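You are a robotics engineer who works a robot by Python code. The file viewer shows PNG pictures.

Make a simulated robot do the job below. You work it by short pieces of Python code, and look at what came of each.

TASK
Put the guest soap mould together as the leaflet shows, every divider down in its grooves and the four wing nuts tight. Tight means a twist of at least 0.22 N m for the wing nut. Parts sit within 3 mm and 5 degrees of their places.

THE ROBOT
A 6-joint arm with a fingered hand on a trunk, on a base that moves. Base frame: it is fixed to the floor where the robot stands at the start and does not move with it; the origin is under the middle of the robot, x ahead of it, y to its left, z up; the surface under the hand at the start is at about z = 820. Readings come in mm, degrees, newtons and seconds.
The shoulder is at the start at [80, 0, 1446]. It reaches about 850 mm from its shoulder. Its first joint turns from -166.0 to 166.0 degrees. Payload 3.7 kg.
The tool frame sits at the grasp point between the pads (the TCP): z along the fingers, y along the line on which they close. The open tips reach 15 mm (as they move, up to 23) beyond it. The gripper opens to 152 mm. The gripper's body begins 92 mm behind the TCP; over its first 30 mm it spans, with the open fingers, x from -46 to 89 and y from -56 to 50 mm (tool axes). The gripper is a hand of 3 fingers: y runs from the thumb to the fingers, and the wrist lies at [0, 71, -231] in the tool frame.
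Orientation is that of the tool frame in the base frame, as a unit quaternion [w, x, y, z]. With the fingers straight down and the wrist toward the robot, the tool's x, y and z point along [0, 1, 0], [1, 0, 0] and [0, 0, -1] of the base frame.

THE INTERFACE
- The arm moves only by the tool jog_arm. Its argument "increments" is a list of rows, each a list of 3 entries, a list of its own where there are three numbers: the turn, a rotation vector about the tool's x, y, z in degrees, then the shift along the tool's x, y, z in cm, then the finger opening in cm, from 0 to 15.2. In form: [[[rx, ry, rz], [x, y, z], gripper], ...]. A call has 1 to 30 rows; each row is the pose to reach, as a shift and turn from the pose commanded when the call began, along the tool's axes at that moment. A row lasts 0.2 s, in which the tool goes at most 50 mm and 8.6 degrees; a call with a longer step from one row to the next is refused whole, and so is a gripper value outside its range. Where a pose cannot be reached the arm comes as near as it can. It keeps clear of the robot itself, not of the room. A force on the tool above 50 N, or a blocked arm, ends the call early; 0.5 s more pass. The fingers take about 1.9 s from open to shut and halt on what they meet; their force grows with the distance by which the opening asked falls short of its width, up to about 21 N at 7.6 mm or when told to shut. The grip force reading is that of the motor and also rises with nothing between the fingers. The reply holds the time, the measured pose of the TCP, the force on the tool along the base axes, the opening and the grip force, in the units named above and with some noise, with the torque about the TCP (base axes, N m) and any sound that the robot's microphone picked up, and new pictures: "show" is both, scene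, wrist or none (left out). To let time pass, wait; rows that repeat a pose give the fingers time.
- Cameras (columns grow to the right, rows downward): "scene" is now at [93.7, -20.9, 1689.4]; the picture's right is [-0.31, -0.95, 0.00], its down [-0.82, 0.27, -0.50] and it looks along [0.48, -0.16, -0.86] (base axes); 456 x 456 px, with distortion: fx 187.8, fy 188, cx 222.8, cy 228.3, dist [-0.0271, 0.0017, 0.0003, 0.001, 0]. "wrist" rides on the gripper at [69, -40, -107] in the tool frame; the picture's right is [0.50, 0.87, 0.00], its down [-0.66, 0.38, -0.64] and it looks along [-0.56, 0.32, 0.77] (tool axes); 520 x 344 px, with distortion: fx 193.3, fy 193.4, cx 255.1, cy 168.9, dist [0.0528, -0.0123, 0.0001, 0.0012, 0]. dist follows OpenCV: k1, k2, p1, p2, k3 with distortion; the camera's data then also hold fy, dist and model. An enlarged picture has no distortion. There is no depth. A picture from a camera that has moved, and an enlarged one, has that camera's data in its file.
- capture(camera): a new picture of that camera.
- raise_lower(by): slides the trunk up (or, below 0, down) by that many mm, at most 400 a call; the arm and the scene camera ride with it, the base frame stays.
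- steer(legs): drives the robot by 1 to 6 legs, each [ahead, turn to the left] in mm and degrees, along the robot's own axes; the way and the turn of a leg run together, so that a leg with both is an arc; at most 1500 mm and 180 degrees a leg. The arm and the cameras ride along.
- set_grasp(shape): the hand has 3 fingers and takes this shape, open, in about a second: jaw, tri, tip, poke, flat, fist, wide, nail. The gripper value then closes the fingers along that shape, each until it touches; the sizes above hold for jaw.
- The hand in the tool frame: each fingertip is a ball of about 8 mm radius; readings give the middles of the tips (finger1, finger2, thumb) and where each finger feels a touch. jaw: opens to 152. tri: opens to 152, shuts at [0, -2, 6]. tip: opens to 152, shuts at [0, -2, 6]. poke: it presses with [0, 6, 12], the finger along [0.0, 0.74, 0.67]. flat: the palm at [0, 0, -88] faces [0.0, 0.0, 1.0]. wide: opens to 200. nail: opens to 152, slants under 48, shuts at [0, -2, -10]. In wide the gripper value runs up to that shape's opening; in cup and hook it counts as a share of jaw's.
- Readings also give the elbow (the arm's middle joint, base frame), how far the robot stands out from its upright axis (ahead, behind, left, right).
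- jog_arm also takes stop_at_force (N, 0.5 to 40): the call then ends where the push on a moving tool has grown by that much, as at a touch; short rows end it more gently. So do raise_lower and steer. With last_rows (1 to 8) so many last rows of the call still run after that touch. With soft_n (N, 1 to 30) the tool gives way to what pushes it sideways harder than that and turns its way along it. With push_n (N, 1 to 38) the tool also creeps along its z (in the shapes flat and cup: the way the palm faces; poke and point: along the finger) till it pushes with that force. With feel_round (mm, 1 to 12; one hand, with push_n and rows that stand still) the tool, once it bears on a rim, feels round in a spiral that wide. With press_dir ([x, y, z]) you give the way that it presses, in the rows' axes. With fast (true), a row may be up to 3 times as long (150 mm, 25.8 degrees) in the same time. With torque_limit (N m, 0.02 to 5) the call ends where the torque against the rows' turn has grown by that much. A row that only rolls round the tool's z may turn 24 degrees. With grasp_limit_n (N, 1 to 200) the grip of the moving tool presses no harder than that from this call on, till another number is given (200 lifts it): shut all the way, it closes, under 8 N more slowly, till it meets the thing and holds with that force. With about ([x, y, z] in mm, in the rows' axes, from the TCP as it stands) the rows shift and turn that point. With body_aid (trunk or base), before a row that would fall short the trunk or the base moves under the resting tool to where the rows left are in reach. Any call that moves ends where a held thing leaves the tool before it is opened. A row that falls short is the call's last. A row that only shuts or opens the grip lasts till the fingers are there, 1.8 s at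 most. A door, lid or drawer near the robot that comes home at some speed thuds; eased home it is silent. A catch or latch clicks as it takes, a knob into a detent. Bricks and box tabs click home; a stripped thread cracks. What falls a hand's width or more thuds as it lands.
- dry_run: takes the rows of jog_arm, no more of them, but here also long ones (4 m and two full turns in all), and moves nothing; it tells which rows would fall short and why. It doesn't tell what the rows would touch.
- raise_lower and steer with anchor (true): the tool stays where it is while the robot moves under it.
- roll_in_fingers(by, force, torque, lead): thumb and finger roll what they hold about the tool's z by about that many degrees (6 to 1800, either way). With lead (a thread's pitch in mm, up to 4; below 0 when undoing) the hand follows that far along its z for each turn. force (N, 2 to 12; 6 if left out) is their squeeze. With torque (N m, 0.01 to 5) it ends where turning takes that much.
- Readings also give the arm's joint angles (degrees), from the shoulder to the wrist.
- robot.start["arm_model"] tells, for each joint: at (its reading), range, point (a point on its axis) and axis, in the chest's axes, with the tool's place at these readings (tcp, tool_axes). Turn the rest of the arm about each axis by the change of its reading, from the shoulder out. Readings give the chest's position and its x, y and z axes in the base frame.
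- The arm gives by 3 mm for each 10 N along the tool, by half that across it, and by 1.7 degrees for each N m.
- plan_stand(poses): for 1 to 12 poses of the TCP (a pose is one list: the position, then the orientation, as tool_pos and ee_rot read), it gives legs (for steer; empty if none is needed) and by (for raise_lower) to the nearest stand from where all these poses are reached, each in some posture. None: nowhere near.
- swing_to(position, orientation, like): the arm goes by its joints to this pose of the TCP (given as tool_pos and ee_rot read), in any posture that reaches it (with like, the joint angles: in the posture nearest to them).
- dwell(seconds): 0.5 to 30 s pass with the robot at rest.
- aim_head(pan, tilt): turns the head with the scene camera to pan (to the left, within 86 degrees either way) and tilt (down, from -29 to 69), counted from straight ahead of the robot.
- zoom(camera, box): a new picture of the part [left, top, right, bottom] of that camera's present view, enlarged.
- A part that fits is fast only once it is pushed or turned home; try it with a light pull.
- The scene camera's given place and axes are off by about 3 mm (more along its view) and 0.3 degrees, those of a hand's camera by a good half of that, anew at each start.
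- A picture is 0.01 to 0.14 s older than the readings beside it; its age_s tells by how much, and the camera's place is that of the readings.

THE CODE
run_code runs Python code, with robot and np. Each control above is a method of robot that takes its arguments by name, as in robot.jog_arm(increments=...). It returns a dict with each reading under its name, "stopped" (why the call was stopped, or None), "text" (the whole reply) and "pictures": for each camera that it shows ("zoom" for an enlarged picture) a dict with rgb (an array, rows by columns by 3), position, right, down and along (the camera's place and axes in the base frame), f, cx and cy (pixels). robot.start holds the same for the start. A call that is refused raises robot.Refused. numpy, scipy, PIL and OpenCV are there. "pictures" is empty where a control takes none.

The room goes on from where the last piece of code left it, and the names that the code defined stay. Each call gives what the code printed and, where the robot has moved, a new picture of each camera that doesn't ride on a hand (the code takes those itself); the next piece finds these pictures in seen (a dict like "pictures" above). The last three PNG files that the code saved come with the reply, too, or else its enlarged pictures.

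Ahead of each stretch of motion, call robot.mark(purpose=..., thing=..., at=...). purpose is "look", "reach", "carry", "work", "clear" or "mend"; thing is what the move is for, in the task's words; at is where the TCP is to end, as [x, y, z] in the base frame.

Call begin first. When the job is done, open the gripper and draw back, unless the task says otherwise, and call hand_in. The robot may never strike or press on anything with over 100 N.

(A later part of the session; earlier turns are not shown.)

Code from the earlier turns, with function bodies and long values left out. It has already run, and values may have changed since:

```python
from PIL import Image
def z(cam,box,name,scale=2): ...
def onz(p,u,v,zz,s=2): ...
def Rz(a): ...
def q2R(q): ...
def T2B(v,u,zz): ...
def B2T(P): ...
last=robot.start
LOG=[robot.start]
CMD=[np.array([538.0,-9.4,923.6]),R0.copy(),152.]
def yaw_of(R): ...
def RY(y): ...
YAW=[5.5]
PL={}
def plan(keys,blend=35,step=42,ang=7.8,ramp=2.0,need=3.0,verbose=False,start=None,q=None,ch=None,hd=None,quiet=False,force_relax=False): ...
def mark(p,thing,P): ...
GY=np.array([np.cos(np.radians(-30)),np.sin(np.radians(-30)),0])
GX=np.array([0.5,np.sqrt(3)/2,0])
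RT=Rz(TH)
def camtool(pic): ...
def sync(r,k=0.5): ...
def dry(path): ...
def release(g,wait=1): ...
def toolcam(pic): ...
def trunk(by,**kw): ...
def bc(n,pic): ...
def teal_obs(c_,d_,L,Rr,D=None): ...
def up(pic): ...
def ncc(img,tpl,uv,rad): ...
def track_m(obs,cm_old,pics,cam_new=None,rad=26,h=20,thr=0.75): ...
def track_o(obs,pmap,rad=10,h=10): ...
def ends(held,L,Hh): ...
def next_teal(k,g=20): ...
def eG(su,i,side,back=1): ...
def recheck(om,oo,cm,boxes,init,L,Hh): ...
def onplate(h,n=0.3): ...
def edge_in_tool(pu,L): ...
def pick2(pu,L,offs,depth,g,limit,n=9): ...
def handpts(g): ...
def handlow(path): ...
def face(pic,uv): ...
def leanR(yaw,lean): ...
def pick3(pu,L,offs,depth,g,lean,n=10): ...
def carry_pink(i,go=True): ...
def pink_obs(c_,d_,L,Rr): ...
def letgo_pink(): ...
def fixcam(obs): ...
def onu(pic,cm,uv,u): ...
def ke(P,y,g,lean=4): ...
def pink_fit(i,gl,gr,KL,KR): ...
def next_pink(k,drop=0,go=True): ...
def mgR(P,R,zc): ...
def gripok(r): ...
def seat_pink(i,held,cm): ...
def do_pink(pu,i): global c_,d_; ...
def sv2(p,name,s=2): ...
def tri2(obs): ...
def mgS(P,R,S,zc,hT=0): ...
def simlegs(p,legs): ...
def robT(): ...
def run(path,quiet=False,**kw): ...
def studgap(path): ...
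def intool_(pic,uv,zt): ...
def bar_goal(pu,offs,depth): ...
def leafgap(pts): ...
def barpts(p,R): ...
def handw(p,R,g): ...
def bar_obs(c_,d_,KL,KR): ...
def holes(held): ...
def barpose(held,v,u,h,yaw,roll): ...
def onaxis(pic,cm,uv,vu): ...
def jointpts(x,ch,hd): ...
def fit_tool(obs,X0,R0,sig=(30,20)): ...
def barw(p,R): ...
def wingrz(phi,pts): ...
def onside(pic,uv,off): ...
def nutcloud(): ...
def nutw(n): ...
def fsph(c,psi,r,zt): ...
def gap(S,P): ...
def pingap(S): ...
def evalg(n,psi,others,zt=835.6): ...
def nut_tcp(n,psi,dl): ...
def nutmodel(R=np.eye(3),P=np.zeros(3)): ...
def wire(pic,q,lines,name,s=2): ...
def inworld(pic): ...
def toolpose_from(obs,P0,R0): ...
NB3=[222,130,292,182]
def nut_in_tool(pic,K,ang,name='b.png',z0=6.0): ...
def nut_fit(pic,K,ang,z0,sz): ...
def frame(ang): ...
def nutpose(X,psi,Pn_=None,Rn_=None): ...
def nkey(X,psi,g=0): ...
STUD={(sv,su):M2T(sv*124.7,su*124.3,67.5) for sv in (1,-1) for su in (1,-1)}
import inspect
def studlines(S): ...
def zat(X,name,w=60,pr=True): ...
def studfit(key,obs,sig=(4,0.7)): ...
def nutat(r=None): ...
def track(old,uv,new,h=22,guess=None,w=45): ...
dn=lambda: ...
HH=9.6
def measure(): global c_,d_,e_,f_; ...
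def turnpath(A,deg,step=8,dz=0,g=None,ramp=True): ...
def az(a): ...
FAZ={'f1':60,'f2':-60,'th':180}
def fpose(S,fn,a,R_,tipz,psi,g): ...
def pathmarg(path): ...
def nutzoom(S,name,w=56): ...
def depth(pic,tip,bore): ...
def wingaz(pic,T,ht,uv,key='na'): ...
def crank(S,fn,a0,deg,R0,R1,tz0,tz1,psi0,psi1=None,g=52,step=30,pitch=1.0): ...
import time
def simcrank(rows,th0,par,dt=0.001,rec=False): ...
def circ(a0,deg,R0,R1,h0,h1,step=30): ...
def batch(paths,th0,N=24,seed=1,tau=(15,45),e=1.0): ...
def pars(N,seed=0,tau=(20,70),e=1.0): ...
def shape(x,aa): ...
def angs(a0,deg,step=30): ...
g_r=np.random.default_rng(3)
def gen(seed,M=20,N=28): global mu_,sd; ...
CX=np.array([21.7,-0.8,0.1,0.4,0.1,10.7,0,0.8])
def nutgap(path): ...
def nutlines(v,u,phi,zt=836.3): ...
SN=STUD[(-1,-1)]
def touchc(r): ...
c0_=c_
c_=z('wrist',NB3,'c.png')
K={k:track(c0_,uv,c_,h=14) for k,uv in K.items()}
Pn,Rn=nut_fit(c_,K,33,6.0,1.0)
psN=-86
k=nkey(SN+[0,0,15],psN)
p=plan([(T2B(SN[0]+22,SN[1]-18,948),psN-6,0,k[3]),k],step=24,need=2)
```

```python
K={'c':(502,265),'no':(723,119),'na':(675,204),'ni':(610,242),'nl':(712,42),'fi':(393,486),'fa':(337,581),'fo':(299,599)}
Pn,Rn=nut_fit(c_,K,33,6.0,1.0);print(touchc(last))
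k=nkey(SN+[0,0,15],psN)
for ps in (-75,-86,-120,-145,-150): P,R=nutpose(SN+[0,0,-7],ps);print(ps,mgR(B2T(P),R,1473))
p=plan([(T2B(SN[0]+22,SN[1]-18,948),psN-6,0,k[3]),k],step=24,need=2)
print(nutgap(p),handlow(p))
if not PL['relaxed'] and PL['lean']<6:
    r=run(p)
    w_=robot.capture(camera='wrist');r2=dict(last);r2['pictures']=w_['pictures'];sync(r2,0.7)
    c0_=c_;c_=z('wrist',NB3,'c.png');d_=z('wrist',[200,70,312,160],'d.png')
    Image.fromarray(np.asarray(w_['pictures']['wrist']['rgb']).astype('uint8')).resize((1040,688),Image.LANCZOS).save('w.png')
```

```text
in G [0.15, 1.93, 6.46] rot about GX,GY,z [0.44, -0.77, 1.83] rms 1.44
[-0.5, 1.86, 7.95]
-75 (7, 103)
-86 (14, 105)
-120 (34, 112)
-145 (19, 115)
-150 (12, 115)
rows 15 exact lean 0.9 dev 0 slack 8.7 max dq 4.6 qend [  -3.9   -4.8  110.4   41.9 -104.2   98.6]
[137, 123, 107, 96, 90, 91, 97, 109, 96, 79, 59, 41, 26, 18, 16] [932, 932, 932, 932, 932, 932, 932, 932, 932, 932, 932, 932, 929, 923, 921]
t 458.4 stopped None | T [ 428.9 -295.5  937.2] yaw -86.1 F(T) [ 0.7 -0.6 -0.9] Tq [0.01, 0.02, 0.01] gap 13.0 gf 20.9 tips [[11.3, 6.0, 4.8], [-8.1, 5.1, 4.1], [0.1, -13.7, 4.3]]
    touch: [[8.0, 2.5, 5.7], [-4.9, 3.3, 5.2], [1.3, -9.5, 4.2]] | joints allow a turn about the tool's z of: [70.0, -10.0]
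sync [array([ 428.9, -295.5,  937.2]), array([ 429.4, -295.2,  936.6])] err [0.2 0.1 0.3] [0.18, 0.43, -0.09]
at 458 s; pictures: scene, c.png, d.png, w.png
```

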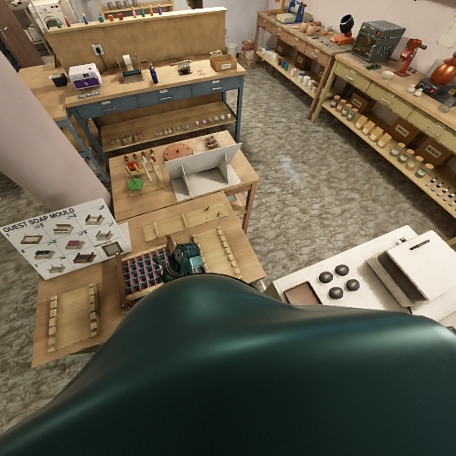

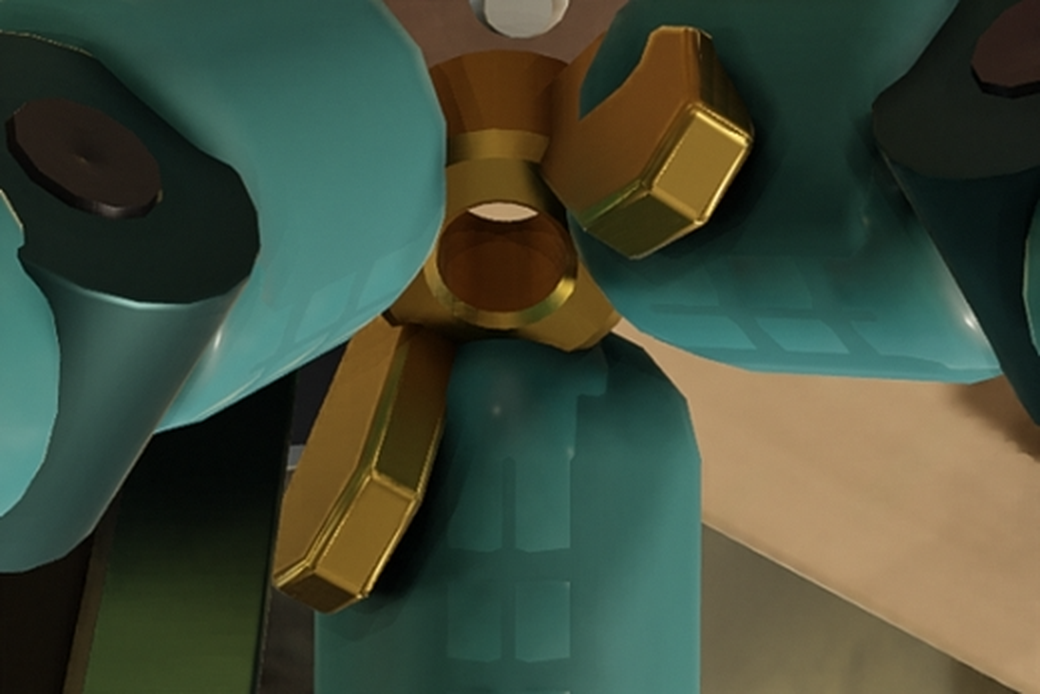

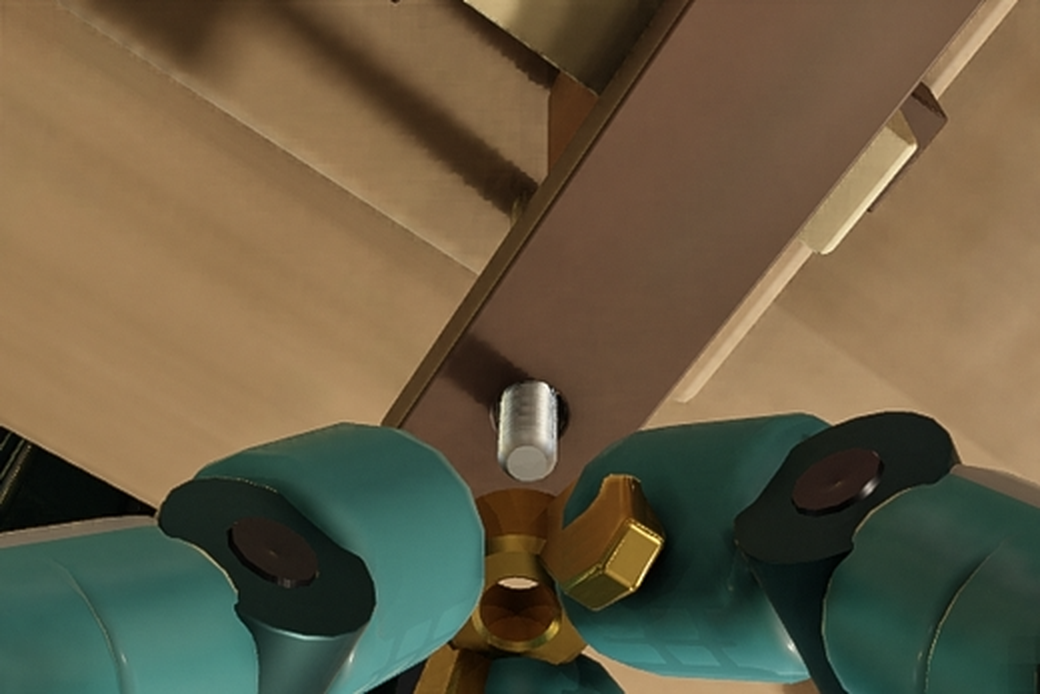

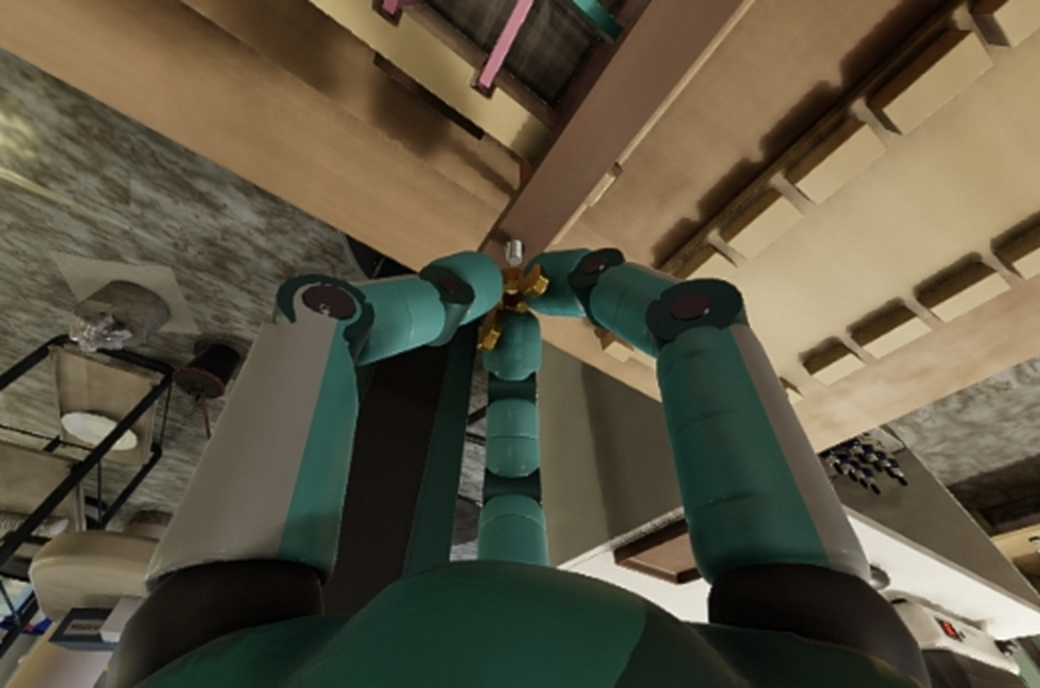

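```python
g_=z('wrist',[240,112,275,140],'g.png')
S1=onz(inworld(d_),528,462,905.6);S2=onz(inworld(c_),520,7,905.6);print(S1,S2,SN,B2T(CMD[0]))
wire(g_,inworld(g_),studlines(S1),'g.png')
ub=B2T(CMD[0]+CMD[1]@(Pn-Rn[:,2]*HH));print('underside',ub,'axis',(RT.T@CMD[1]@Rn[:,2]).round(3).tolist())
```

```text
[ 432.2 -294.3  905.6] [ 432.1 -294.4  905.6] [ 430.6 -294.4  905.5] [ 429.1 -295.4  936.8]
underside [ 430.6 -294.3  920.7] axis [0.005, -0.002, 1.0]
at 458 s; pictures: g.png
```

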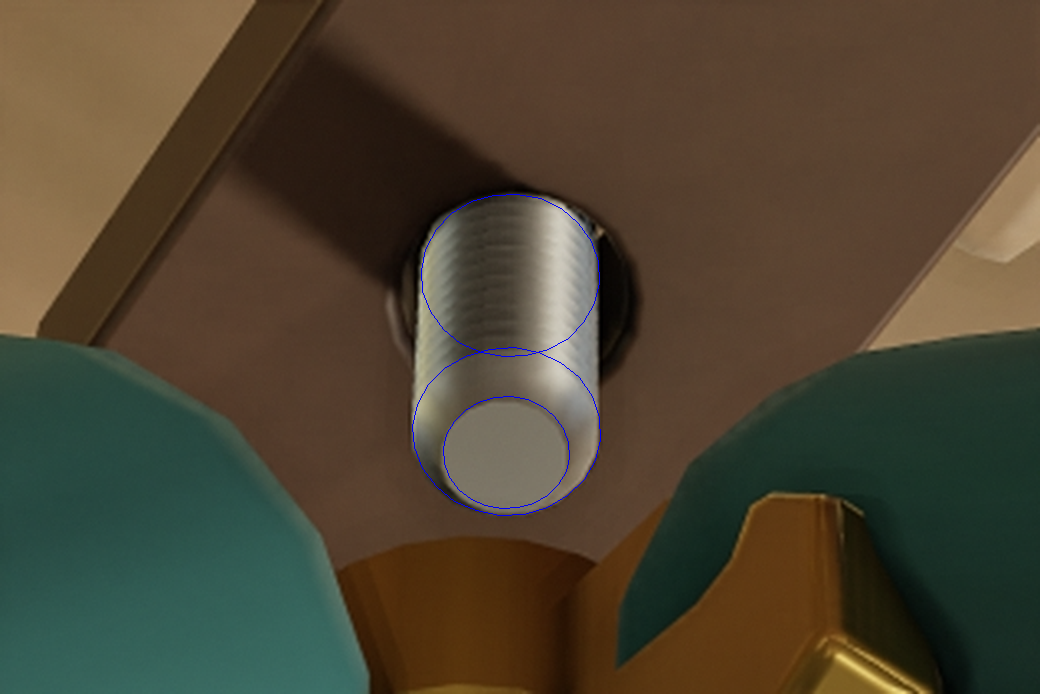

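```python
SX=(S1+S2)/2
p=plan([nkey(SX+[0,0,7],psN),nkey(SX+[0,0,-8.5],psN)],step=2.2,ang=1.5,need=1,blend=3)
mark('carry','wing nut',nkey(SX+[0,0,-7],psN)[0]);r=run(p,stop_at_force=3)
print('underside rel stud',(nutat()-SX).round(2).tolist())
if r['stopped']: CMD[0][:2]=p[-1][0][:2];CMD[1]=p[-1][1]
c_=z('wrist',NB3,'c.png');g_=z('wrist',[238,120,272,158],'g.png')
```

```text
rows 13 exact lean 1.2 dev 0 slack 9.6 max dq 0.4 qend [  -3.9   -4.9  105.4   41.2 -100.4   95.1]
t 461.7 stopped stopped in row 13: the force on the tool changed by as much as was asked; the commanded pose now lies on the row's line, as far along as the tool got | T [ 430.  -295.3  913.3] yaw -85.8 F(T) [-0.7 -0.4 -0.9] Tq [0.03, 0.03, 0.01] gap 13.0 gf 21.1 tips [[11.3, 6.0, 4.8], [-8.1, 5.1, 4.1], [0.1, -13.7, 4.3]]
    touch: [[8.4, 2.2, 4.5], [-4.7, 2.9, 4.2], [1.3, -8.9, 5.3]] | joints allow a turn about the tool's z of: [70.0, -20.0] | stopped in row 13: the force on the tool changed by as much as was asked; the commanded pose now lies on the row's line, as far along as the tool got
underside rel stud [-0.52, -0.0, -8.38]
at 462 s; pictures: scene, c.png, g.png
```

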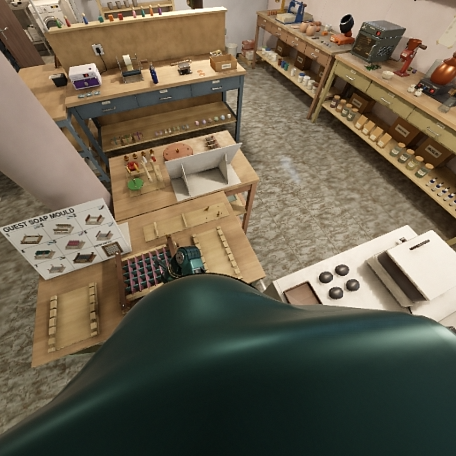

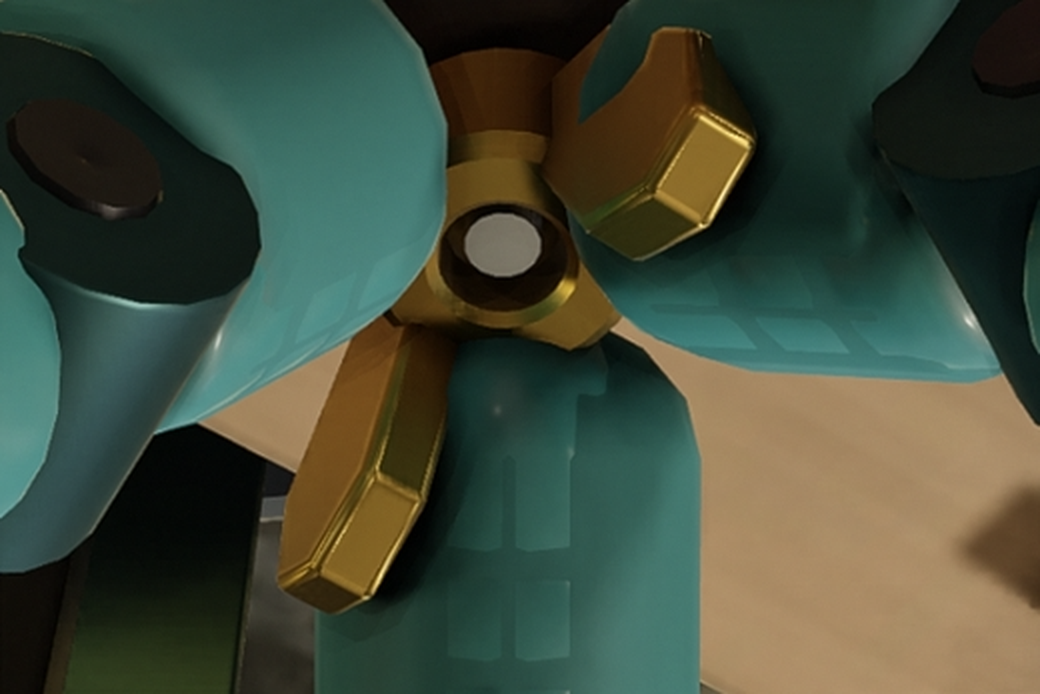

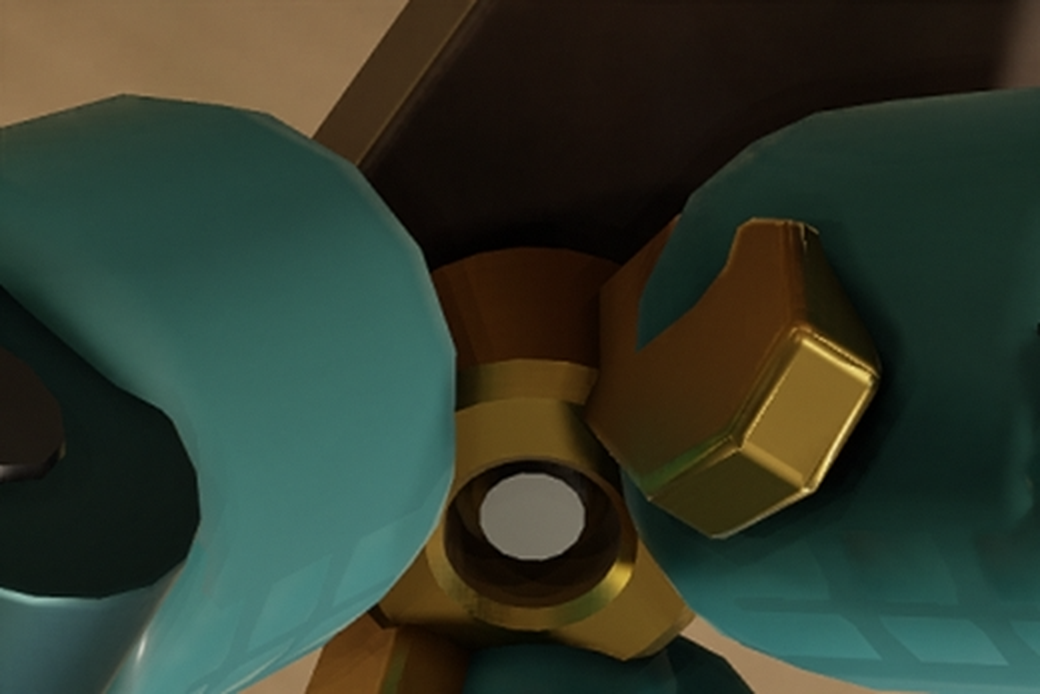

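```python
T_,ht=depth(g_,(533,516),(532,542))
A=Pn-Rn[:,2]*2
p=turnpath(A,64);print(mgR(B2T(p[-1][0]),p[-1][1],1473),dry(p))
mark('work','wing nut',p[-1][0]);Pk,Rk=p[-1][0].copy(),p[-1][1].copy();PL['slack']=0
r=run(p,push_n=3,press_dir=dn(),torque_limit=0.2)
if not r['stopped']: CMD[0][:2]=Pk[:2];CMD[1]=Rk
g_=z('wrist',[238,120,272,158],'g.png')
wd=RT.T@CMD[1]@Rn[:,0];print('near wing azimuth',np.degrees(np.arctan2(wd[1],wd[0])),'yaw',YAW)
```

```text
stud at [432.62, -294.31, 905.5] stud tip above hub top -1.73 side miss 0.02
(12, 115) True
t 464.0 stopped None | T [ 428.7 -292.5  911.9] yaw -150.2 F(T) [-3.7 -2.1  2.9] Tq [0.01, 0.01, 0.02] gap 12.9 gf 20.5 tips [[11.3, 6.0, 4.8], [-8.1, 5.1, 4.1], [0.1, -13.7, 4.3]]
    touch: [[7.7, 2.9, 5.2], [-5.7, 3.0, 5.0], [2.4, -8.9, 5.3]] | joints allow a turn about the tool's z of: [0.0, -90.0]
near wing azimuth -64.82685209101304 yaw [np.float64(-150.16718816682183)]
at 464 s; pictures: scene, g.png
```

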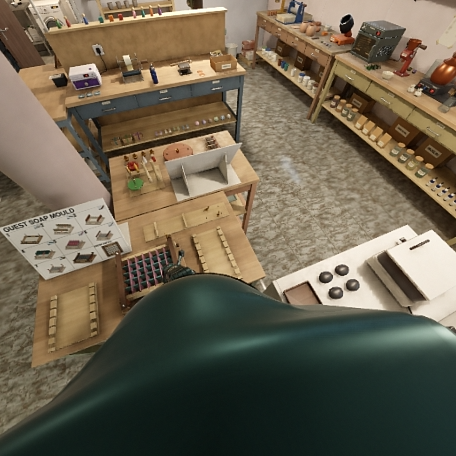

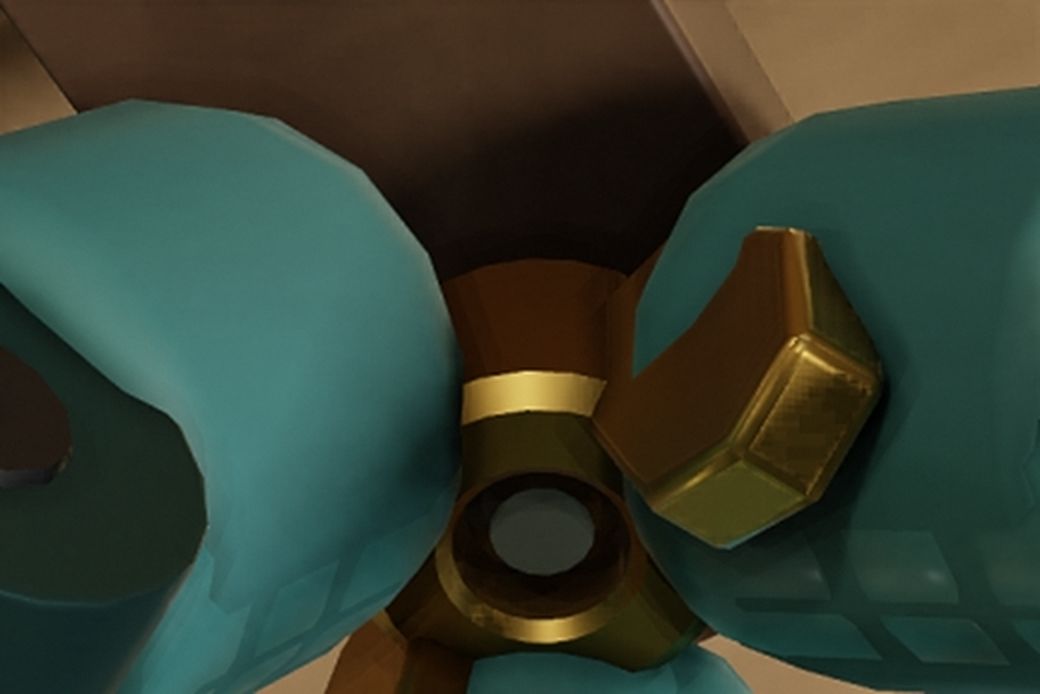

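```python
mark('work','wing nut',CMD[0]);release(28)
w_=robot.capture(camera='wrist');print(B2T(camtool(w_['pictures']['wrist'])[0]),B2T(CMD[0]))
g_=z('wrist',[230,116,286,162],'g.png')
```

```text
t 465.9 stopped None | T [ 430. -292.  912.] yaw -150.0 F(T) [-0.2 -0.3  0.1] Tq [-0.02, -0.01, 0.0] gap 30.2 gf 0.0 tips [[20.7, 11.5, 5.5], [-20.2, 11.9, 5.9], [0.2, -23.3, 6.6]]
    mean force: [-0.89, 0.0, 0.51] | joints allow a turn about the tool's z of: [0.0, -90.0]
[ 431.2 -290.9  913. ] [ 430.6 -293.3  911.9]
at 466 s; pictures: scene, g.png
```

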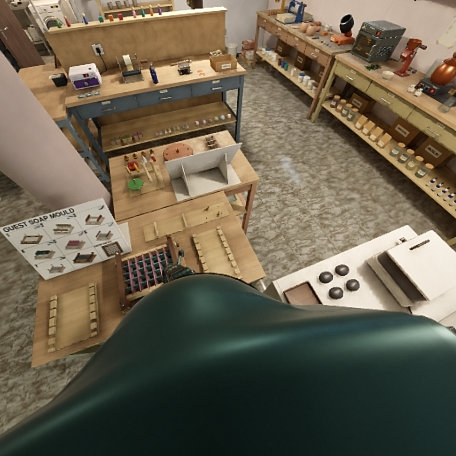

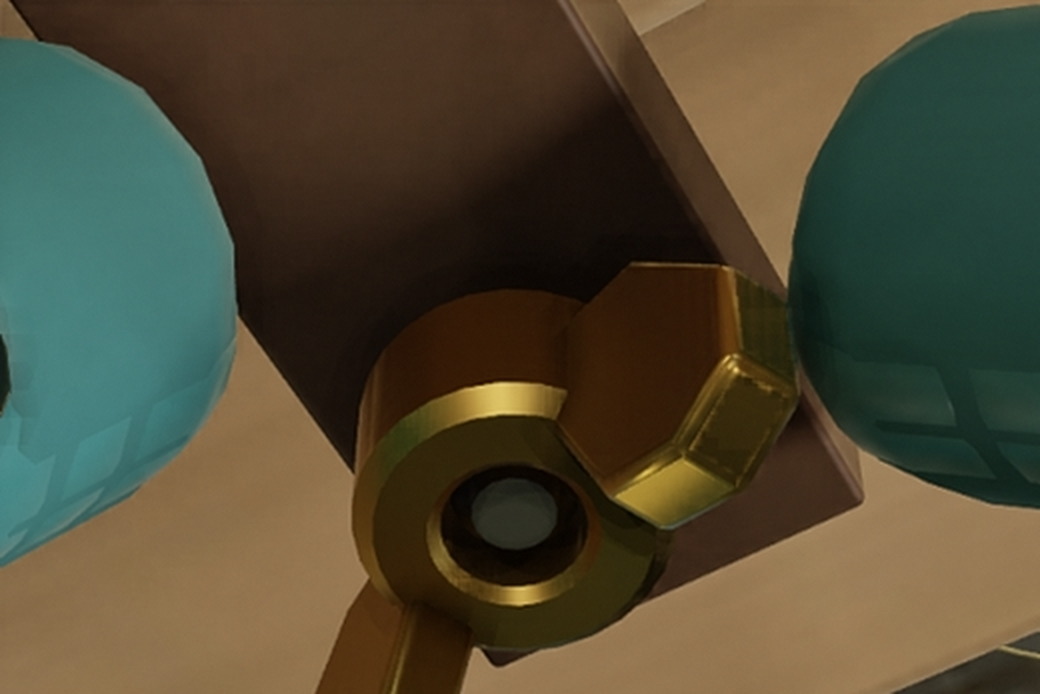

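```python
CMD[0][2]=912.4
T_,ht=depth(g_,(514,513),(514,532));wa=wingaz(g_,T_,ht,(712,470))
def cpose(S,a,ht,psi,g=52,fn='f2',x=None):
    s=shape(CX if x is None else x,np.array([a-(psi+FAZ[fn])]))[0]
    return fpose(S,fn,a,np.hypot(s[0],s[1]),ht+s[2],psi,g)
def spin(S,a0,deg,ht,psi0,psi1,pitch=1.3,lead_in=False,step=30,g=52):
    aa=angs(a0,deg,step)[1:];out=[]
    if lead_in: aa=np.r_[a0,a0,aa];z0=CMD[0][2]-6;g0=CMD[2]
    for i,a in enumerate(aa):
        ps=psi0+(psi1-psi0)*(i+1)/len(aa);h=ht+(a-a0)/360*pitch
        if lead_in and i<4:
            f=(i+1)/4;s=shape(CX,np.array([a-(ps-60)]))[0];fz=min(1,(i+1)/3)
            out.append(fpose(S,'f2',a,np.hypot(s[0],s[1]),z0+(h+s[2]-z0)*fz,ps,g0+(g-g0)*f))
        else: out.append(cpose(S,a,h,ps,g))
    return out,aa[-1]
SX=T_.copy();tip=B2T(CMD[0]+CMD[1]@np.array([-20.0,11.6,6]))-SX;a0=np.degrees(np.arctan2(tip[1],tip[0]));print('finger az',a0,'R',np.hypot(*tip[:2]))
# end with the finger to the side, so that the camera sees the nut
path,CA=spin(SX,a0+4,a0+4-(-125-60-75)+360,ht,-150,-125,lead_in=True)
print(len(path),CA,pathmarg(path));PL['slack']=0
if pathmarg(path)[0]>3:
    mark('work','wing nut',path[-1][0]);r=run(path)
    c_=nutzoom(SX,'c.png')
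```

```text
stud at [430.99, -295.46, 905.5] stud tip above hub top -1.51 side miss 0.01
wing az -64.5 r 14.0 (14.3)
finger az 146.15240875441611 R 24.65658676424147
30 -620.0 (np.float64(14.1), np.float64(3.3))
t 472.3 stopped None | T [ 460.7 -275.6  920.4] yaw -125.1 F(T) [-2.1  0.6 -1.6] Tq [0.0, -0.03, -0.02] gap 52.4 gf 0.0 tips [[29.8, 17.4, 5.8], [-32.2, 17.7, 7.3], [0.0, -33.6, 5.9]]
    touch: [-, [-24.1, 16.8, 7.6], -] | joints allow a turn about the tool's z of: [30.0, -60.0]
at 472 s; pictures: scene, c.png
```

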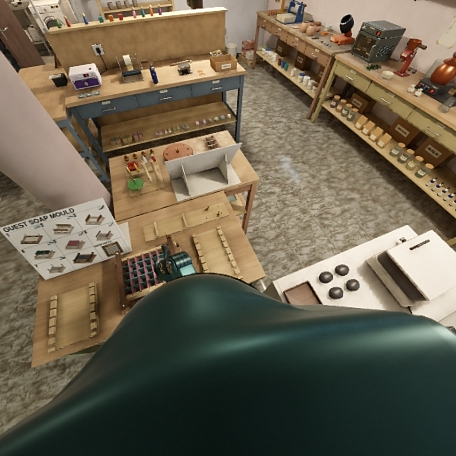

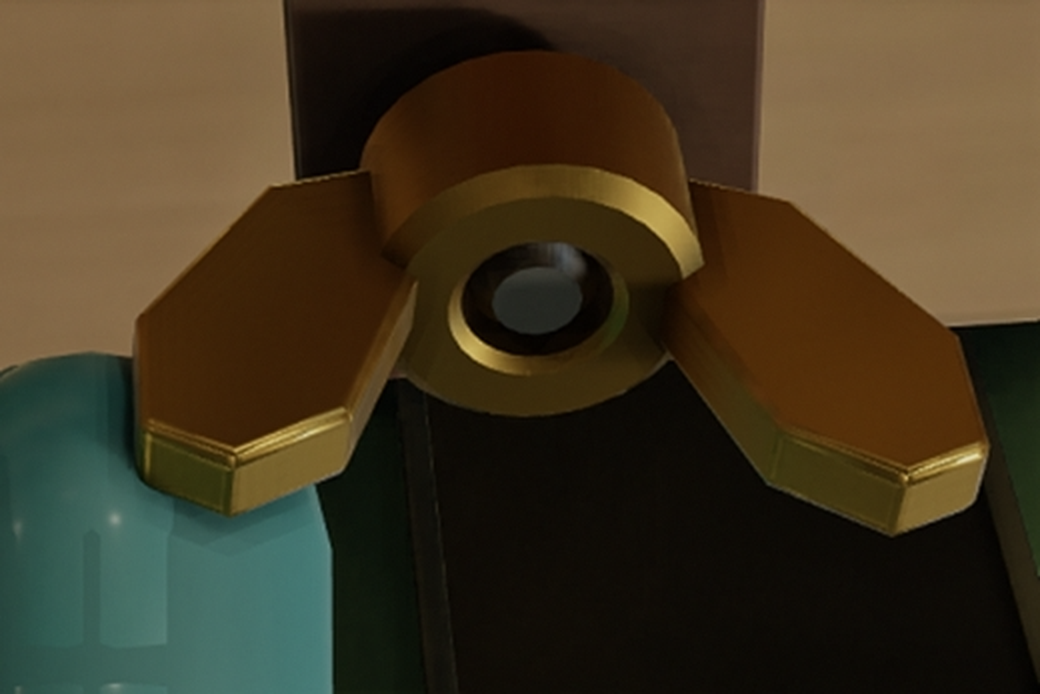

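```python
T_,ht=depth(c_,(537,300),(537,308));wa=wingaz(c_,T_,ht,(232,487));wingaz(c_,T_,ht,(900,505))
Rm=q2R(last['ee_rot'])
for nm,x in (('touch',last['touch'][1]),('tip',last['fingertips'][1])):
    w=B2T(CMD[0]+CMD[1]@np.array(x,float))-np.r_[T_[:2],ht];print(nm,'r %.1f az %.0f h %.1f'%(np.hypot(*w[:2]),np.degrees(np.arctan2(w[1],w[0])),w[2]))
src=inspect.getsource(simcrank).replace("x=S[...,0]*cs[:,None]+S[...,1]*sn[:,None];","x=S[...,0]*cs[:,None]+S[...,1]*sn[:,None]+par['short'][:,None];").replace("zz=S[...,2]\n","zz=S[...,2]+par['low'][:,None]\n")
exec(src)
def pars(N,seed=0,tau=(15,50),e=1.0):
    g=np.random.default_rng(seed)
    return dict(tau=g.uniform(*tau,N),mu=g.uniform(0.2,1.3,N),err=g.uniform(-1,1,(N,3))*e,lag=g.uniform(0.02,0.16,N),rad=g.uniform(7.5,9.5,N),slack=g.uniform(1,3.5,N),cr=g.uniform(0.4,0.9,N),cl=g.uniform(0.3,1.2,N),short=g.uniform(0,2,N),low=g.uniform(0,3,N))
def relrows(path,S,ht0,pitch,a_first):
    out=[];cum=0;pa=None
    for P,R,g in path:
        ps=yaw_of(R);t=B2T(P)+(8+g/2)*az(ps-60)-np.r_[S[:2],0];x=Rz(-(ps-60))@t;out.append([x[0],x[1],t[2]-6-ht0])
    out=np.array(out);a=np.unwrap(np.arctan2(out[:,1],out[:,0]));out[:,2]-=(a-a[0])/(2*np.pi)*pitch;return out
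run3=relrows(path,SX,907.0,0.5,0)[2:]
aa=0-np.cumsum([0,0,8,14,22]+[31]*17+[19,9]);run1=np.c_[19*np.cos(np.radians(aa))-2.3,19*np.sin(np.radians(aa)),np.full(len(aa),6.7)]
run2=circ(121,520,19,16.5,6.4,6.4)+[-2.3,0,0]
N=420;PP=pars(N,5);t0=time.time()
r1=simcrank(run1,-38,PP);r2_=simcrank(run2,61,PP);r3=simcrank(run3,-36,PP)
t1=-38-r1[0];t2=61-r2_[0];t3=-36-r3[0];print(time.time()-t0)
for t in (t1,t2,t3): print(np.histogram(t,np.arange(0,901,90))[0])
ok=(np.abs(t1-440)<60)&(np.abs(t2-455)<50)&(np.abs(t3-410)<60);print(ok.sum(),(np.abs(t3-410)<60).sum())
for k in PP: print(k,np.round(PP[k][np.abs(t3-410)<60].mean(0),2),np.round(PP[k][ok].mean(0),2) if ok.any() else '')
```

```text
stud at [431.79, -295.71, 905.5] stud tip above hub top -0.52 side miss 0.05
wing az 82.8 r 14.0 (14.3)
wing az -97.0 r 14.0 (14.3)
touch r 18.0 az 90 h 6.5
tip r 23.1 az 108 h 6.8
42.679481983184814
[  0   0  21   6  53   3 337   0   0   0]
[  0  29  31 115  21 224   0   0   0   0]
[  6   1   7   5  35   6  33   0 327   0]
0 37
tau 33.95 
mu 0.42 
err [-0.3  0.2  0.1] 
lag 0.08 
rad 8.18 
slack 2.4 
cr 0.66 
cl 0.73 
short 1.3 
low 1.83
at 472 s; pictures: none, as the robot has not moved
```

```python
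def pars2(N,seed):
    P_=pars(N,seed,tau=(25,50),e=1.0);g=np.random.default_rng(seed+100);P_['mu']=g.uniform(0.2,0.9,N);P_['lag']=g.uniform(0.02,0.12,N);P_['short']=g.uniform(0,2.5,N);P_['low']=g.uniform(0,4,N);return P_
def sub(P_,m): return {k:v[m] for k,v in P_.items()}
t0=time.time();PA_=pars2(900,11);t3=-36-simcrank(run3,-36,PA_)[0];m=np.abs(t3-405)<45;PB_=sub(PA_,m);print(m.sum(),time.time()-t0)
g=np.random.default_rng(1);PC_={k:np.concatenate([v]*2) for k,v in PB_.items()};PC_['err']=g.uniform(-1.2,1.2,PC_['err'].shape)
t1=-38-simcrank(run1,-38,PC_)[0];t2=61-simcrank(run2,61,PC_)[0]
print(np.histogram(t1,np.arange(0,901,90))[0],np.histogram(t2,np.arange(0,901,45))[0])
ok=(np.abs(t1-440)<60)&(t2>400);print(ok.sum(),time.time()-t0)
for k in PC_: print(k,np.round(PC_[k].mean(0),2),np.round(PC_[k][ok].mean(0),2),np.round(PC_[k][ok].std(0),2))
one=sub(PB_,np.arange(6));_,_,_,lg=simcrank(run3,-36,one,rec=True)
for p_,th_,F_ in lg[:17]: print('a %5.0f R %.1f h %.1f'%(np.degrees(np.arctan2(p_[0,1],p_[0,0])),np.hypot(*p_[0,:2]),p_[0,2]),th_.round().tolist())
```

```text
156 34.80844855308533
[  0   0   0   1   3   0 308   0   0   0] [  0   0   1   1   0   3  51   3   6   5 197  45   0   0   0   0   0   0   0   0]
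0 57.10900831222534
code266:9: RuntimeWarning: Mean of empty slice.
  for k in PC_: print(k,np.round(PC_[k].mean(0),2),np.round(PC_[k][ok].mean(0),2),np.round(PC_[k][ok].std(0),2))
numpy/_core/_methods.py:144: RuntimeWarning: invalid value encountered in scalar divide
  ret = ret.dtype.type(ret / rcount)
numpy/_core/_methods.py:222: RuntimeWarning: Degrees of freedom <= 0 for slice
  ret = _var(a, axis=axis, dtype=dtype, out=out, ddof=ddof,
numpy/_core/_methods.py:180: RuntimeWarning: invalid value encountered in divide
  arrmean = um.true_divide(arrmean, div, out=arrmean,
numpy/_core/_methods.py:214: RuntimeWarning: invalid value encountered in scalar divide
  ret = ret.dtype.type(ret / rcount)
tau 36.8 nan nan
mu 0.52 nan nan
numpy/_core/_methods.py:136: RuntimeWarning: invalid value encountered in divide
  ret = um.true_divide(
numpy/_core/_methods.py:211: RuntimeWarning: invalid value encountered in divide
  ret = um.true_divide(
err [-0.  0.  0.] [nan nan nan] [nan nan nan]
lag 0.06 nan nan
rad 8.35 nan nan
slack 2.24 nan nan
cr 0.66 nan nan
cl 0.75 nan nan
short 1.36 nan nan
low 2.47 nan nan
a   -19 R 21.8 h 11.5 [-41.0, -36.0, -37.0, -39.0, -36.0, -42.0]
a   -43 R 21.3 h 11.3 [-66.0, -40.0, -69.0, -69.0, -36.0, -73.0]
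a   -73 R 20.2 h 11.0 [-99.0, -72.0, -102.0, -103.0, -36.0, -103.0]
a  -105 R 19.8 h 10.9 [-132.0, -99.0, -133.0, -135.0, -36.0, -133.0]
a  -138 R 19.8 h 11.1 [-165.0, -100.0, -164.0, -167.0, -36.0, -164.0]
a  -171 R 20.5 h 11.5 [-196.0, -100.0, -192.0, -198.0, -36.0, -177.0]
a   156 R 24.4 h 11.6 [-205.0, -100.0, -192.0, -216.0, -43.0, -177.0]
a   126 R 22.5 h 11.6 [-205.0, -100.0, -192.0, -216.0, -70.0, -177.0]
a    96 R 21.4 h 11.7 [-205.0, -100.0, -192.0, -216.0, -104.0, -177.0]
a    65 R 20.7 h 11.5 [-205.0, -100.0, -192.0, -216.0, -138.0, -177.0]
a    34 R 20.2 h 11.2 [-205.0, -100.0, -192.0, -216.0, -173.0, -178.0]
a     3 R 19.8 h 10.7 [-205.0, -100.0, -199.0, -216.0, -208.0, -203.0]
a   -22 R 20.7 h 10.7 [-228.0, -100.0, -224.0, -228.0, -226.0, -230.0]
a   -50 R 20.9 h 10.3 [-255.0, -100.0, -258.0, -258.0, -226.0, -261.0]
a   -80 R 20.0 h 10.1 [-288.0, -104.0, -290.0, -291.0, -226.0, -291.0]
a  -112 R 19.7 h 10.1 [-321.0, -134.0, -321.0, -323.0, -226.0, -321.0]
a  -145 R 19.8 h 10.3 [-353.0, -163.0, -352.0, -355.0, -226.0, -352.0]
at 472 s; pictures: none, as the robot has not moved
```

```python
t0=time.time()
m=(t3<450);PD_=sub(PA_,m);print(m.sum(),np.histogram(t3,np.arange(0,901,90))[0])
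t1=-38-simcrank(run1,-38,PD_)[0];t2=61-simcrank(run2,61,PD_)[0]
m2=(t1<500)&(t2>400);print(m2.sum(),np.histogram(t1,np.arange(0,901,90))[0])
for k in PD_: print(k,np.round(PD_[k].mean(0),2),np.round(PD_[k][m2].mean(0),2) if m2.any() else '')
idx=np.r_[np.where(m2)[0][:12],np.where(~m2)[0]][:40];FAM=sub(PD_,idx);FAM['err']=np.random.default_rng(2).uniform(-1.3,1.3,(40,3))
def batch2(paths,th0,P_):
    N=len(P_['tau']);M=len(paths);PP={k:np.concatenate([v]*M) for k,v in P_.items()}
    rows=np.concatenate([np.repeat(p[:,None,:],N,1) for p in paths],1);th,fm,F,_=simcrank(rows,th0,PP);return (th0-th).reshape(M,N),fm.reshape(M,N)
cfg=[(R_,h) for R_ in (16.5,17.5,18.5,19.5,20.5) for h in (5,7,9)]
tu,fm=batch2([circ(-90,450,R_,R_,h,h) for R_,h in cfg],-150,FAM)
for c,t,f in zip(cfg,tu,fm): print(c,'ok %.2f'%np.mean(t>380),'fmax med %.1f max %.1f'%(np.median(f),f.max()))
print(time.time()-t0)
```

```text
352 [108  14  68   6 156   0 104   0 444   0]
5 [  0   0   0   6   3   1 342   0   0   0]
tau 38.09 46.25
mu 0.46 0.28
err [-0.1  0.1  0.2] [-0.1  0.4  0.1]
lag 0.06 0.05
rad 8.24 7.9
slack 2.39 3.26
cr 0.67 0.74
cl 0.73 0.71
short 1.58 1.82
low 2.46 3.74
(16.5, 5) ok 0.65 fmax med 9.5 max 30.4
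(16.5, 7) ok 0.78 fmax med 7.8 max 25.6
(16.5, 9) ok 0.85 fmax med 7.6 max 20.7
(17.5, 5) ok 0.75 fmax med 8.4 max 32.2
(17.5, 7) ok 0.88 fmax med 7.1 max 26.6
(17.5, 9) ok 0.90 fmax med 6.2 max 17.3
(18.5, 5) ok 0.78 fmax med 7.6 max 28.7
(18.5, 7) ok 0.97 fmax med 6.6 max 20.2
(18.5, 9) ok 0.88 fmax med 6.1 max 13.7
(19.5, 5) ok 0.82 fmax med 7.1 max 30.0
(19.5, 7) ok 0.82 fmax med 6.2 max 21.4
(19.5, 9) ok 0.75 fmax med 5.9 max 13.6
(20.5, 5) ok 0.72 fmax med 6.5 max 17.6
(20.5, 7) ok 0.65 fmax med 5.9 max 15.2
(20.5, 9) ok 0.55 fmax med 5.2 max 14.2
43.31904339790344
at 472 s; pictures: none, as the robot has not moved
```

```python
t0=time.time();mu_=np.array([18.3,0.5,0.3,0,0,7.7,0,0.]);sd=np.array([0.6,0.9,0.9,0.6,0.6,0.8,1,1.])
for s in range(3):
    idx=np.r_[np.where(m2)[0],np.random.default_rng(s).choice(np.where(~m2)[0],27,replace=False)];F_=sub(PD_,idx);F_['err']=np.random.default_rng(s+9).uniform(-1.6,1.6,(len(idx),3))
    xs=np.vstack([mu_,mu_+sd*g_r.standard_normal((21,8))]);aa=angs(-90,430)
    tu,fm=batch2([shape(x,aa) for x in xs],-150,F_);cost=(tu<360).mean(1)*30+fm.mean(1);o=np.argsort(cost);el=xs[o[:6]]
    print('mean ok %.2f fm %.1f | best ok %.2f fm %.1f'%((tu[0]>=360).mean(),fm[0].mean(),(tu[o[0]]>=360).mean(),fm[o[0]].mean()),mu_)
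    sd=0.6*sd+0.4*np.sqrt(((el-mu_)**2).mean(0));mu_=el.mean(0)
print(mu_,time.time()-t0)
```

```text
mean ok 0.84 fm 7.5 | best ok 0.88 fm 6.1 [18.3  0.5  0.3  0.   0.   7.7  0.   0. ]
mean ok 0.94 fm 8.9 | best ok 0.94 fm 8.9 [18.1  0.   0.8  0.  -0.1  7.2 -0.3  0. ]
mean ok 0.91 fm 7.9 | best ok 0.97 fm 8.2 [17.8  0.2  1.2  0.2  0.   7.3 -0.1  0.2]
[18.2 -0.2  1.3  0.3  0.   7.1  0.4  0.3] 57.01684832572937
at 472 s; pictures: none, as the robot has not moved
```

```python
CX=np.array([18.1,0.1,0.8,0.1,0,7.5,0,0.2]);ht0=ht
path,CA2=spin(SX,CA+6,196,ht,-125,-125,pitch=1.3);path=[cpose(SX,CA+6,ht,-125)]+path
print(len(path),pathmarg(path));mark('work','wing nut',path[-1][0]);r=run(path);CA=CA2
c_=nutzoom(SX,'c.png')
def fing(T,ht):
    for nm,x in (('touch',last.get('touch',[None]*3)[1]),('tip',last['fingertips'][1])):
        if x is None or isinstance(x,str): continue
        w=B2T(CMD[0]+CMD[1]@np.array(x,float))-np.r_[T[:2],ht];print(nm,'r %.1f az %.0f h %.1f'%(np.hypot(*w[:2]),np.degrees(np.arctan2(w[1],w[0])),w[2]))
fing(SX,ht-0.7)
```

```text
10 (np.float64(36.1), np.float64(1.8))
t 474.9 stopped None | T [ 465.8 -316.8  920.6] yaw -125.2 F(T) [1.7 0.3 1.1] Tq [0.02, 0.11, 0.06] gap 51.9 gf 0.1 tips [[29.8, 17.4, 5.8], [-29.0, 16.7, 6.7], [0.0, -33.6, 5.9]]
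    touch: [-, [-41.9, 17.9, 1.5], -] | joints allow a turn about the tool's z of: [30.0, -60.0]
touch r 16.4 az -131 h 12.2
tip r 18.8 az -88 h 7.0
at 475 s; pictures: scene, c.png
```

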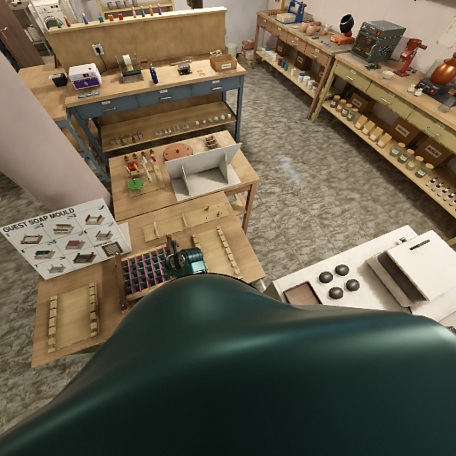

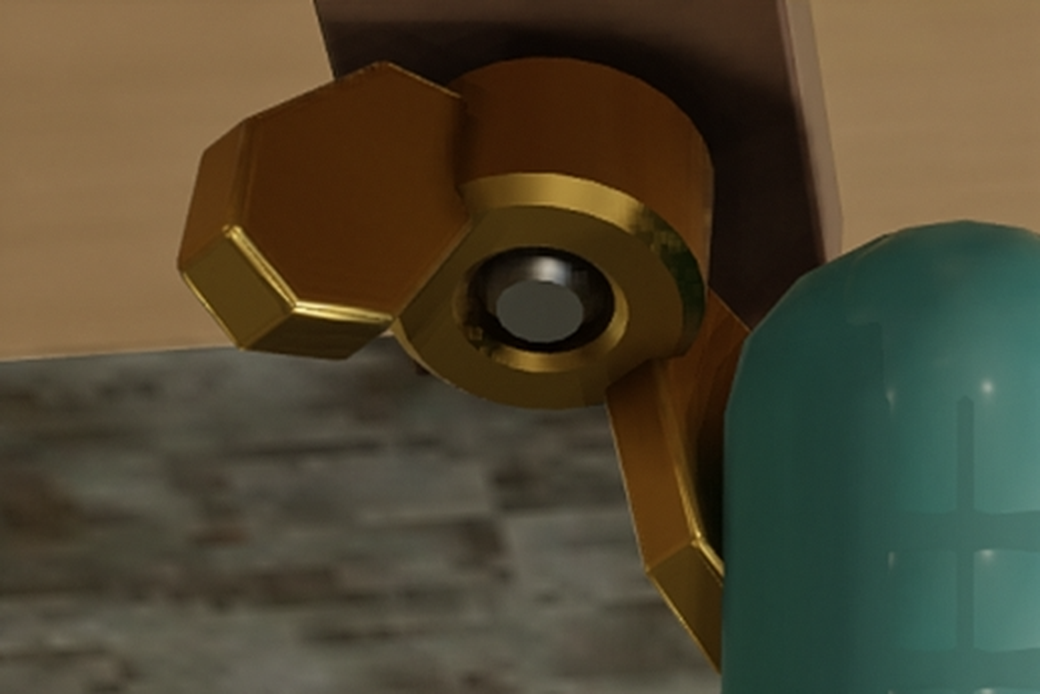

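```python
T_,ht=depth(c_,(539,311),(541,309.5));wa=wingaz(c_,T_,ht,(267,329))
path,CA2=spin(SX,CA,540,ht,-125,-120,pitch=1.0)
print(len(path),pathmarg(path));mark('work','wing nut',path[-1][0]);r=run(path);CA=CA2
c_=nutzoom(SX,'c.png');fing(SX,ht-1.5)
```

```text
stud at [431.26, -295.53, 905.5] stud tip above hub top 0.11 side miss 0.08
wing az 37.8 r 13.9 (14.3)
20 (np.float64(34.5), np.float64(2.3))
t 479.9 stopped None | T [ 464.2 -277.1  917.8] yaw -120.0 F(T) [-0.1 -0.3  1. ] Tq [-0.0, 0.01, 0.01] gap 51.4 gf 0.0 tips [[29.8, 17.4, 5.8], [-27.7, 15.8, 7.1], [0.0, -33.6, 5.9]]
    joints allow a turn about the tool's z of: [30.0, -60.0]
tip r 17.5 az 83 h 6.2
at 480 s; pictures: scene, c.png
```

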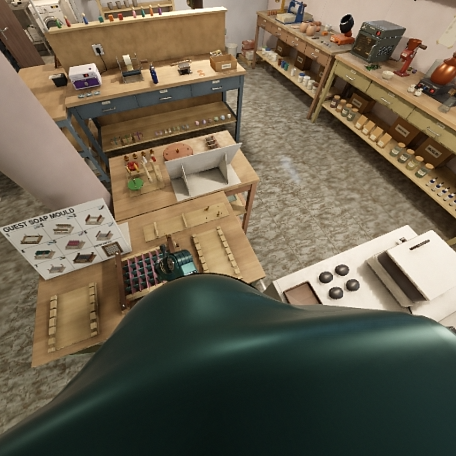

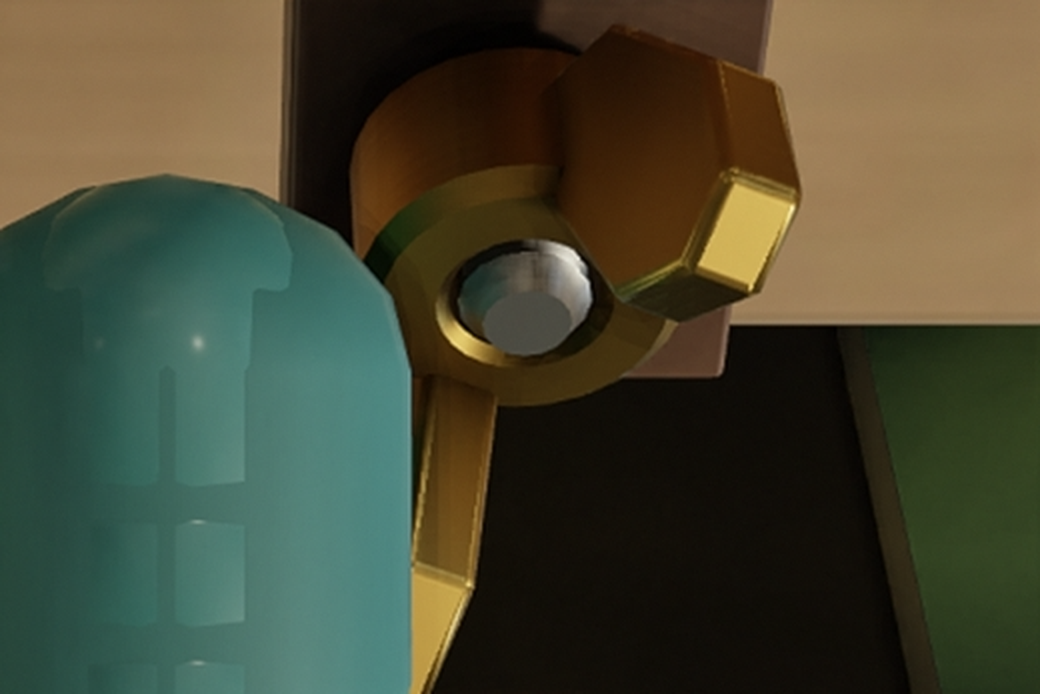

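```python
T_,ht=depth(c_,(527,323),(524,302.5));wa=wingaz(c_,T_,ht,(722,280))
run5=np.vstack([relrows([cpose(SX,CA+540,905.4,-125)]+path,SX,905.4+0.3,1.0,0)])
def pars3(N,seed):
    g=np.random.default_rng(seed)
    return dict(tau=g.uniform(22,48,N),mu=g.uniform(0.3,1.6,N),err=g.uniform(-0.8,0.8,(N,3)),lag=g.uniform(0.02,0.22,N),rad=g.uniform(7.5,9.5,N),slack=g.uniform(1,3.5,N),cr=g.uniform(0.4,1.0,N),cl=g.uniform(0.3,1.2,N),short=g.uniform(0,2,N),low=g.uniform(0,3,N))
t0=time.time();Q_=pars3(1100,21);o5=simcrank(run5,43,Q_);t5=43-o5[0];print(np.histogram(t5,np.arange(0,721,45))[0],time.time()-t0)
m=(np.abs(t5-423)<30)&(np.linalg.norm(o5[2],axis=1)<1);Q5=sub(Q_,m);print(m.sum())
for k in Q_: print(k,np.round(Q5[k].mean(0),2),np.round(Q5[k].std(0),2))
t3=-36-simcrank(run3,-36,Q5)[0];t1=-38-simcrank(run1,-38,Q5)[0];t2=61-simcrank(run2,61,Q5)[0]
for t in (t1,t2,t3): print(np.histogram(t,np.arange(0,901,45))[0])
print(time.time()-t0)
```

```text
stud at [430.68, -295.2, 905.5] stud tip above hub top 1.34 side miss 0.03
wing az -26.3 r 14.0 (14.3)
[  0   0   5  53  31  11  90 295 121   8   8 478   0   0   0   0] 39.308043003082275
13
tau 39.05 6.18
mu 1.0 0.29
err [-0.3 -0.1  0.3] [0.2 0.5 0.4]
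lag 0.12 0.05
rad 8.19 0.5
slack 1.91 0.48
cr 0.78 0.15
cl 0.76 0.3
short 0.91 0.53
low 2.02 0.6
[0 0 0 0 0 0 0 0 5 4 0 0 1 3 0 0 0 0 0 0]
[0 0 0 0 1 6 6 0 0 0 0 0 0 0 0 0 0 0 0 0]
[ 0  0  0  0  0  0  0  0  0  1  0  0  0  1  0  0  0 11  0  0]
47.77696967124939
at 480 s; pictures: none, as the robot has not moved
```

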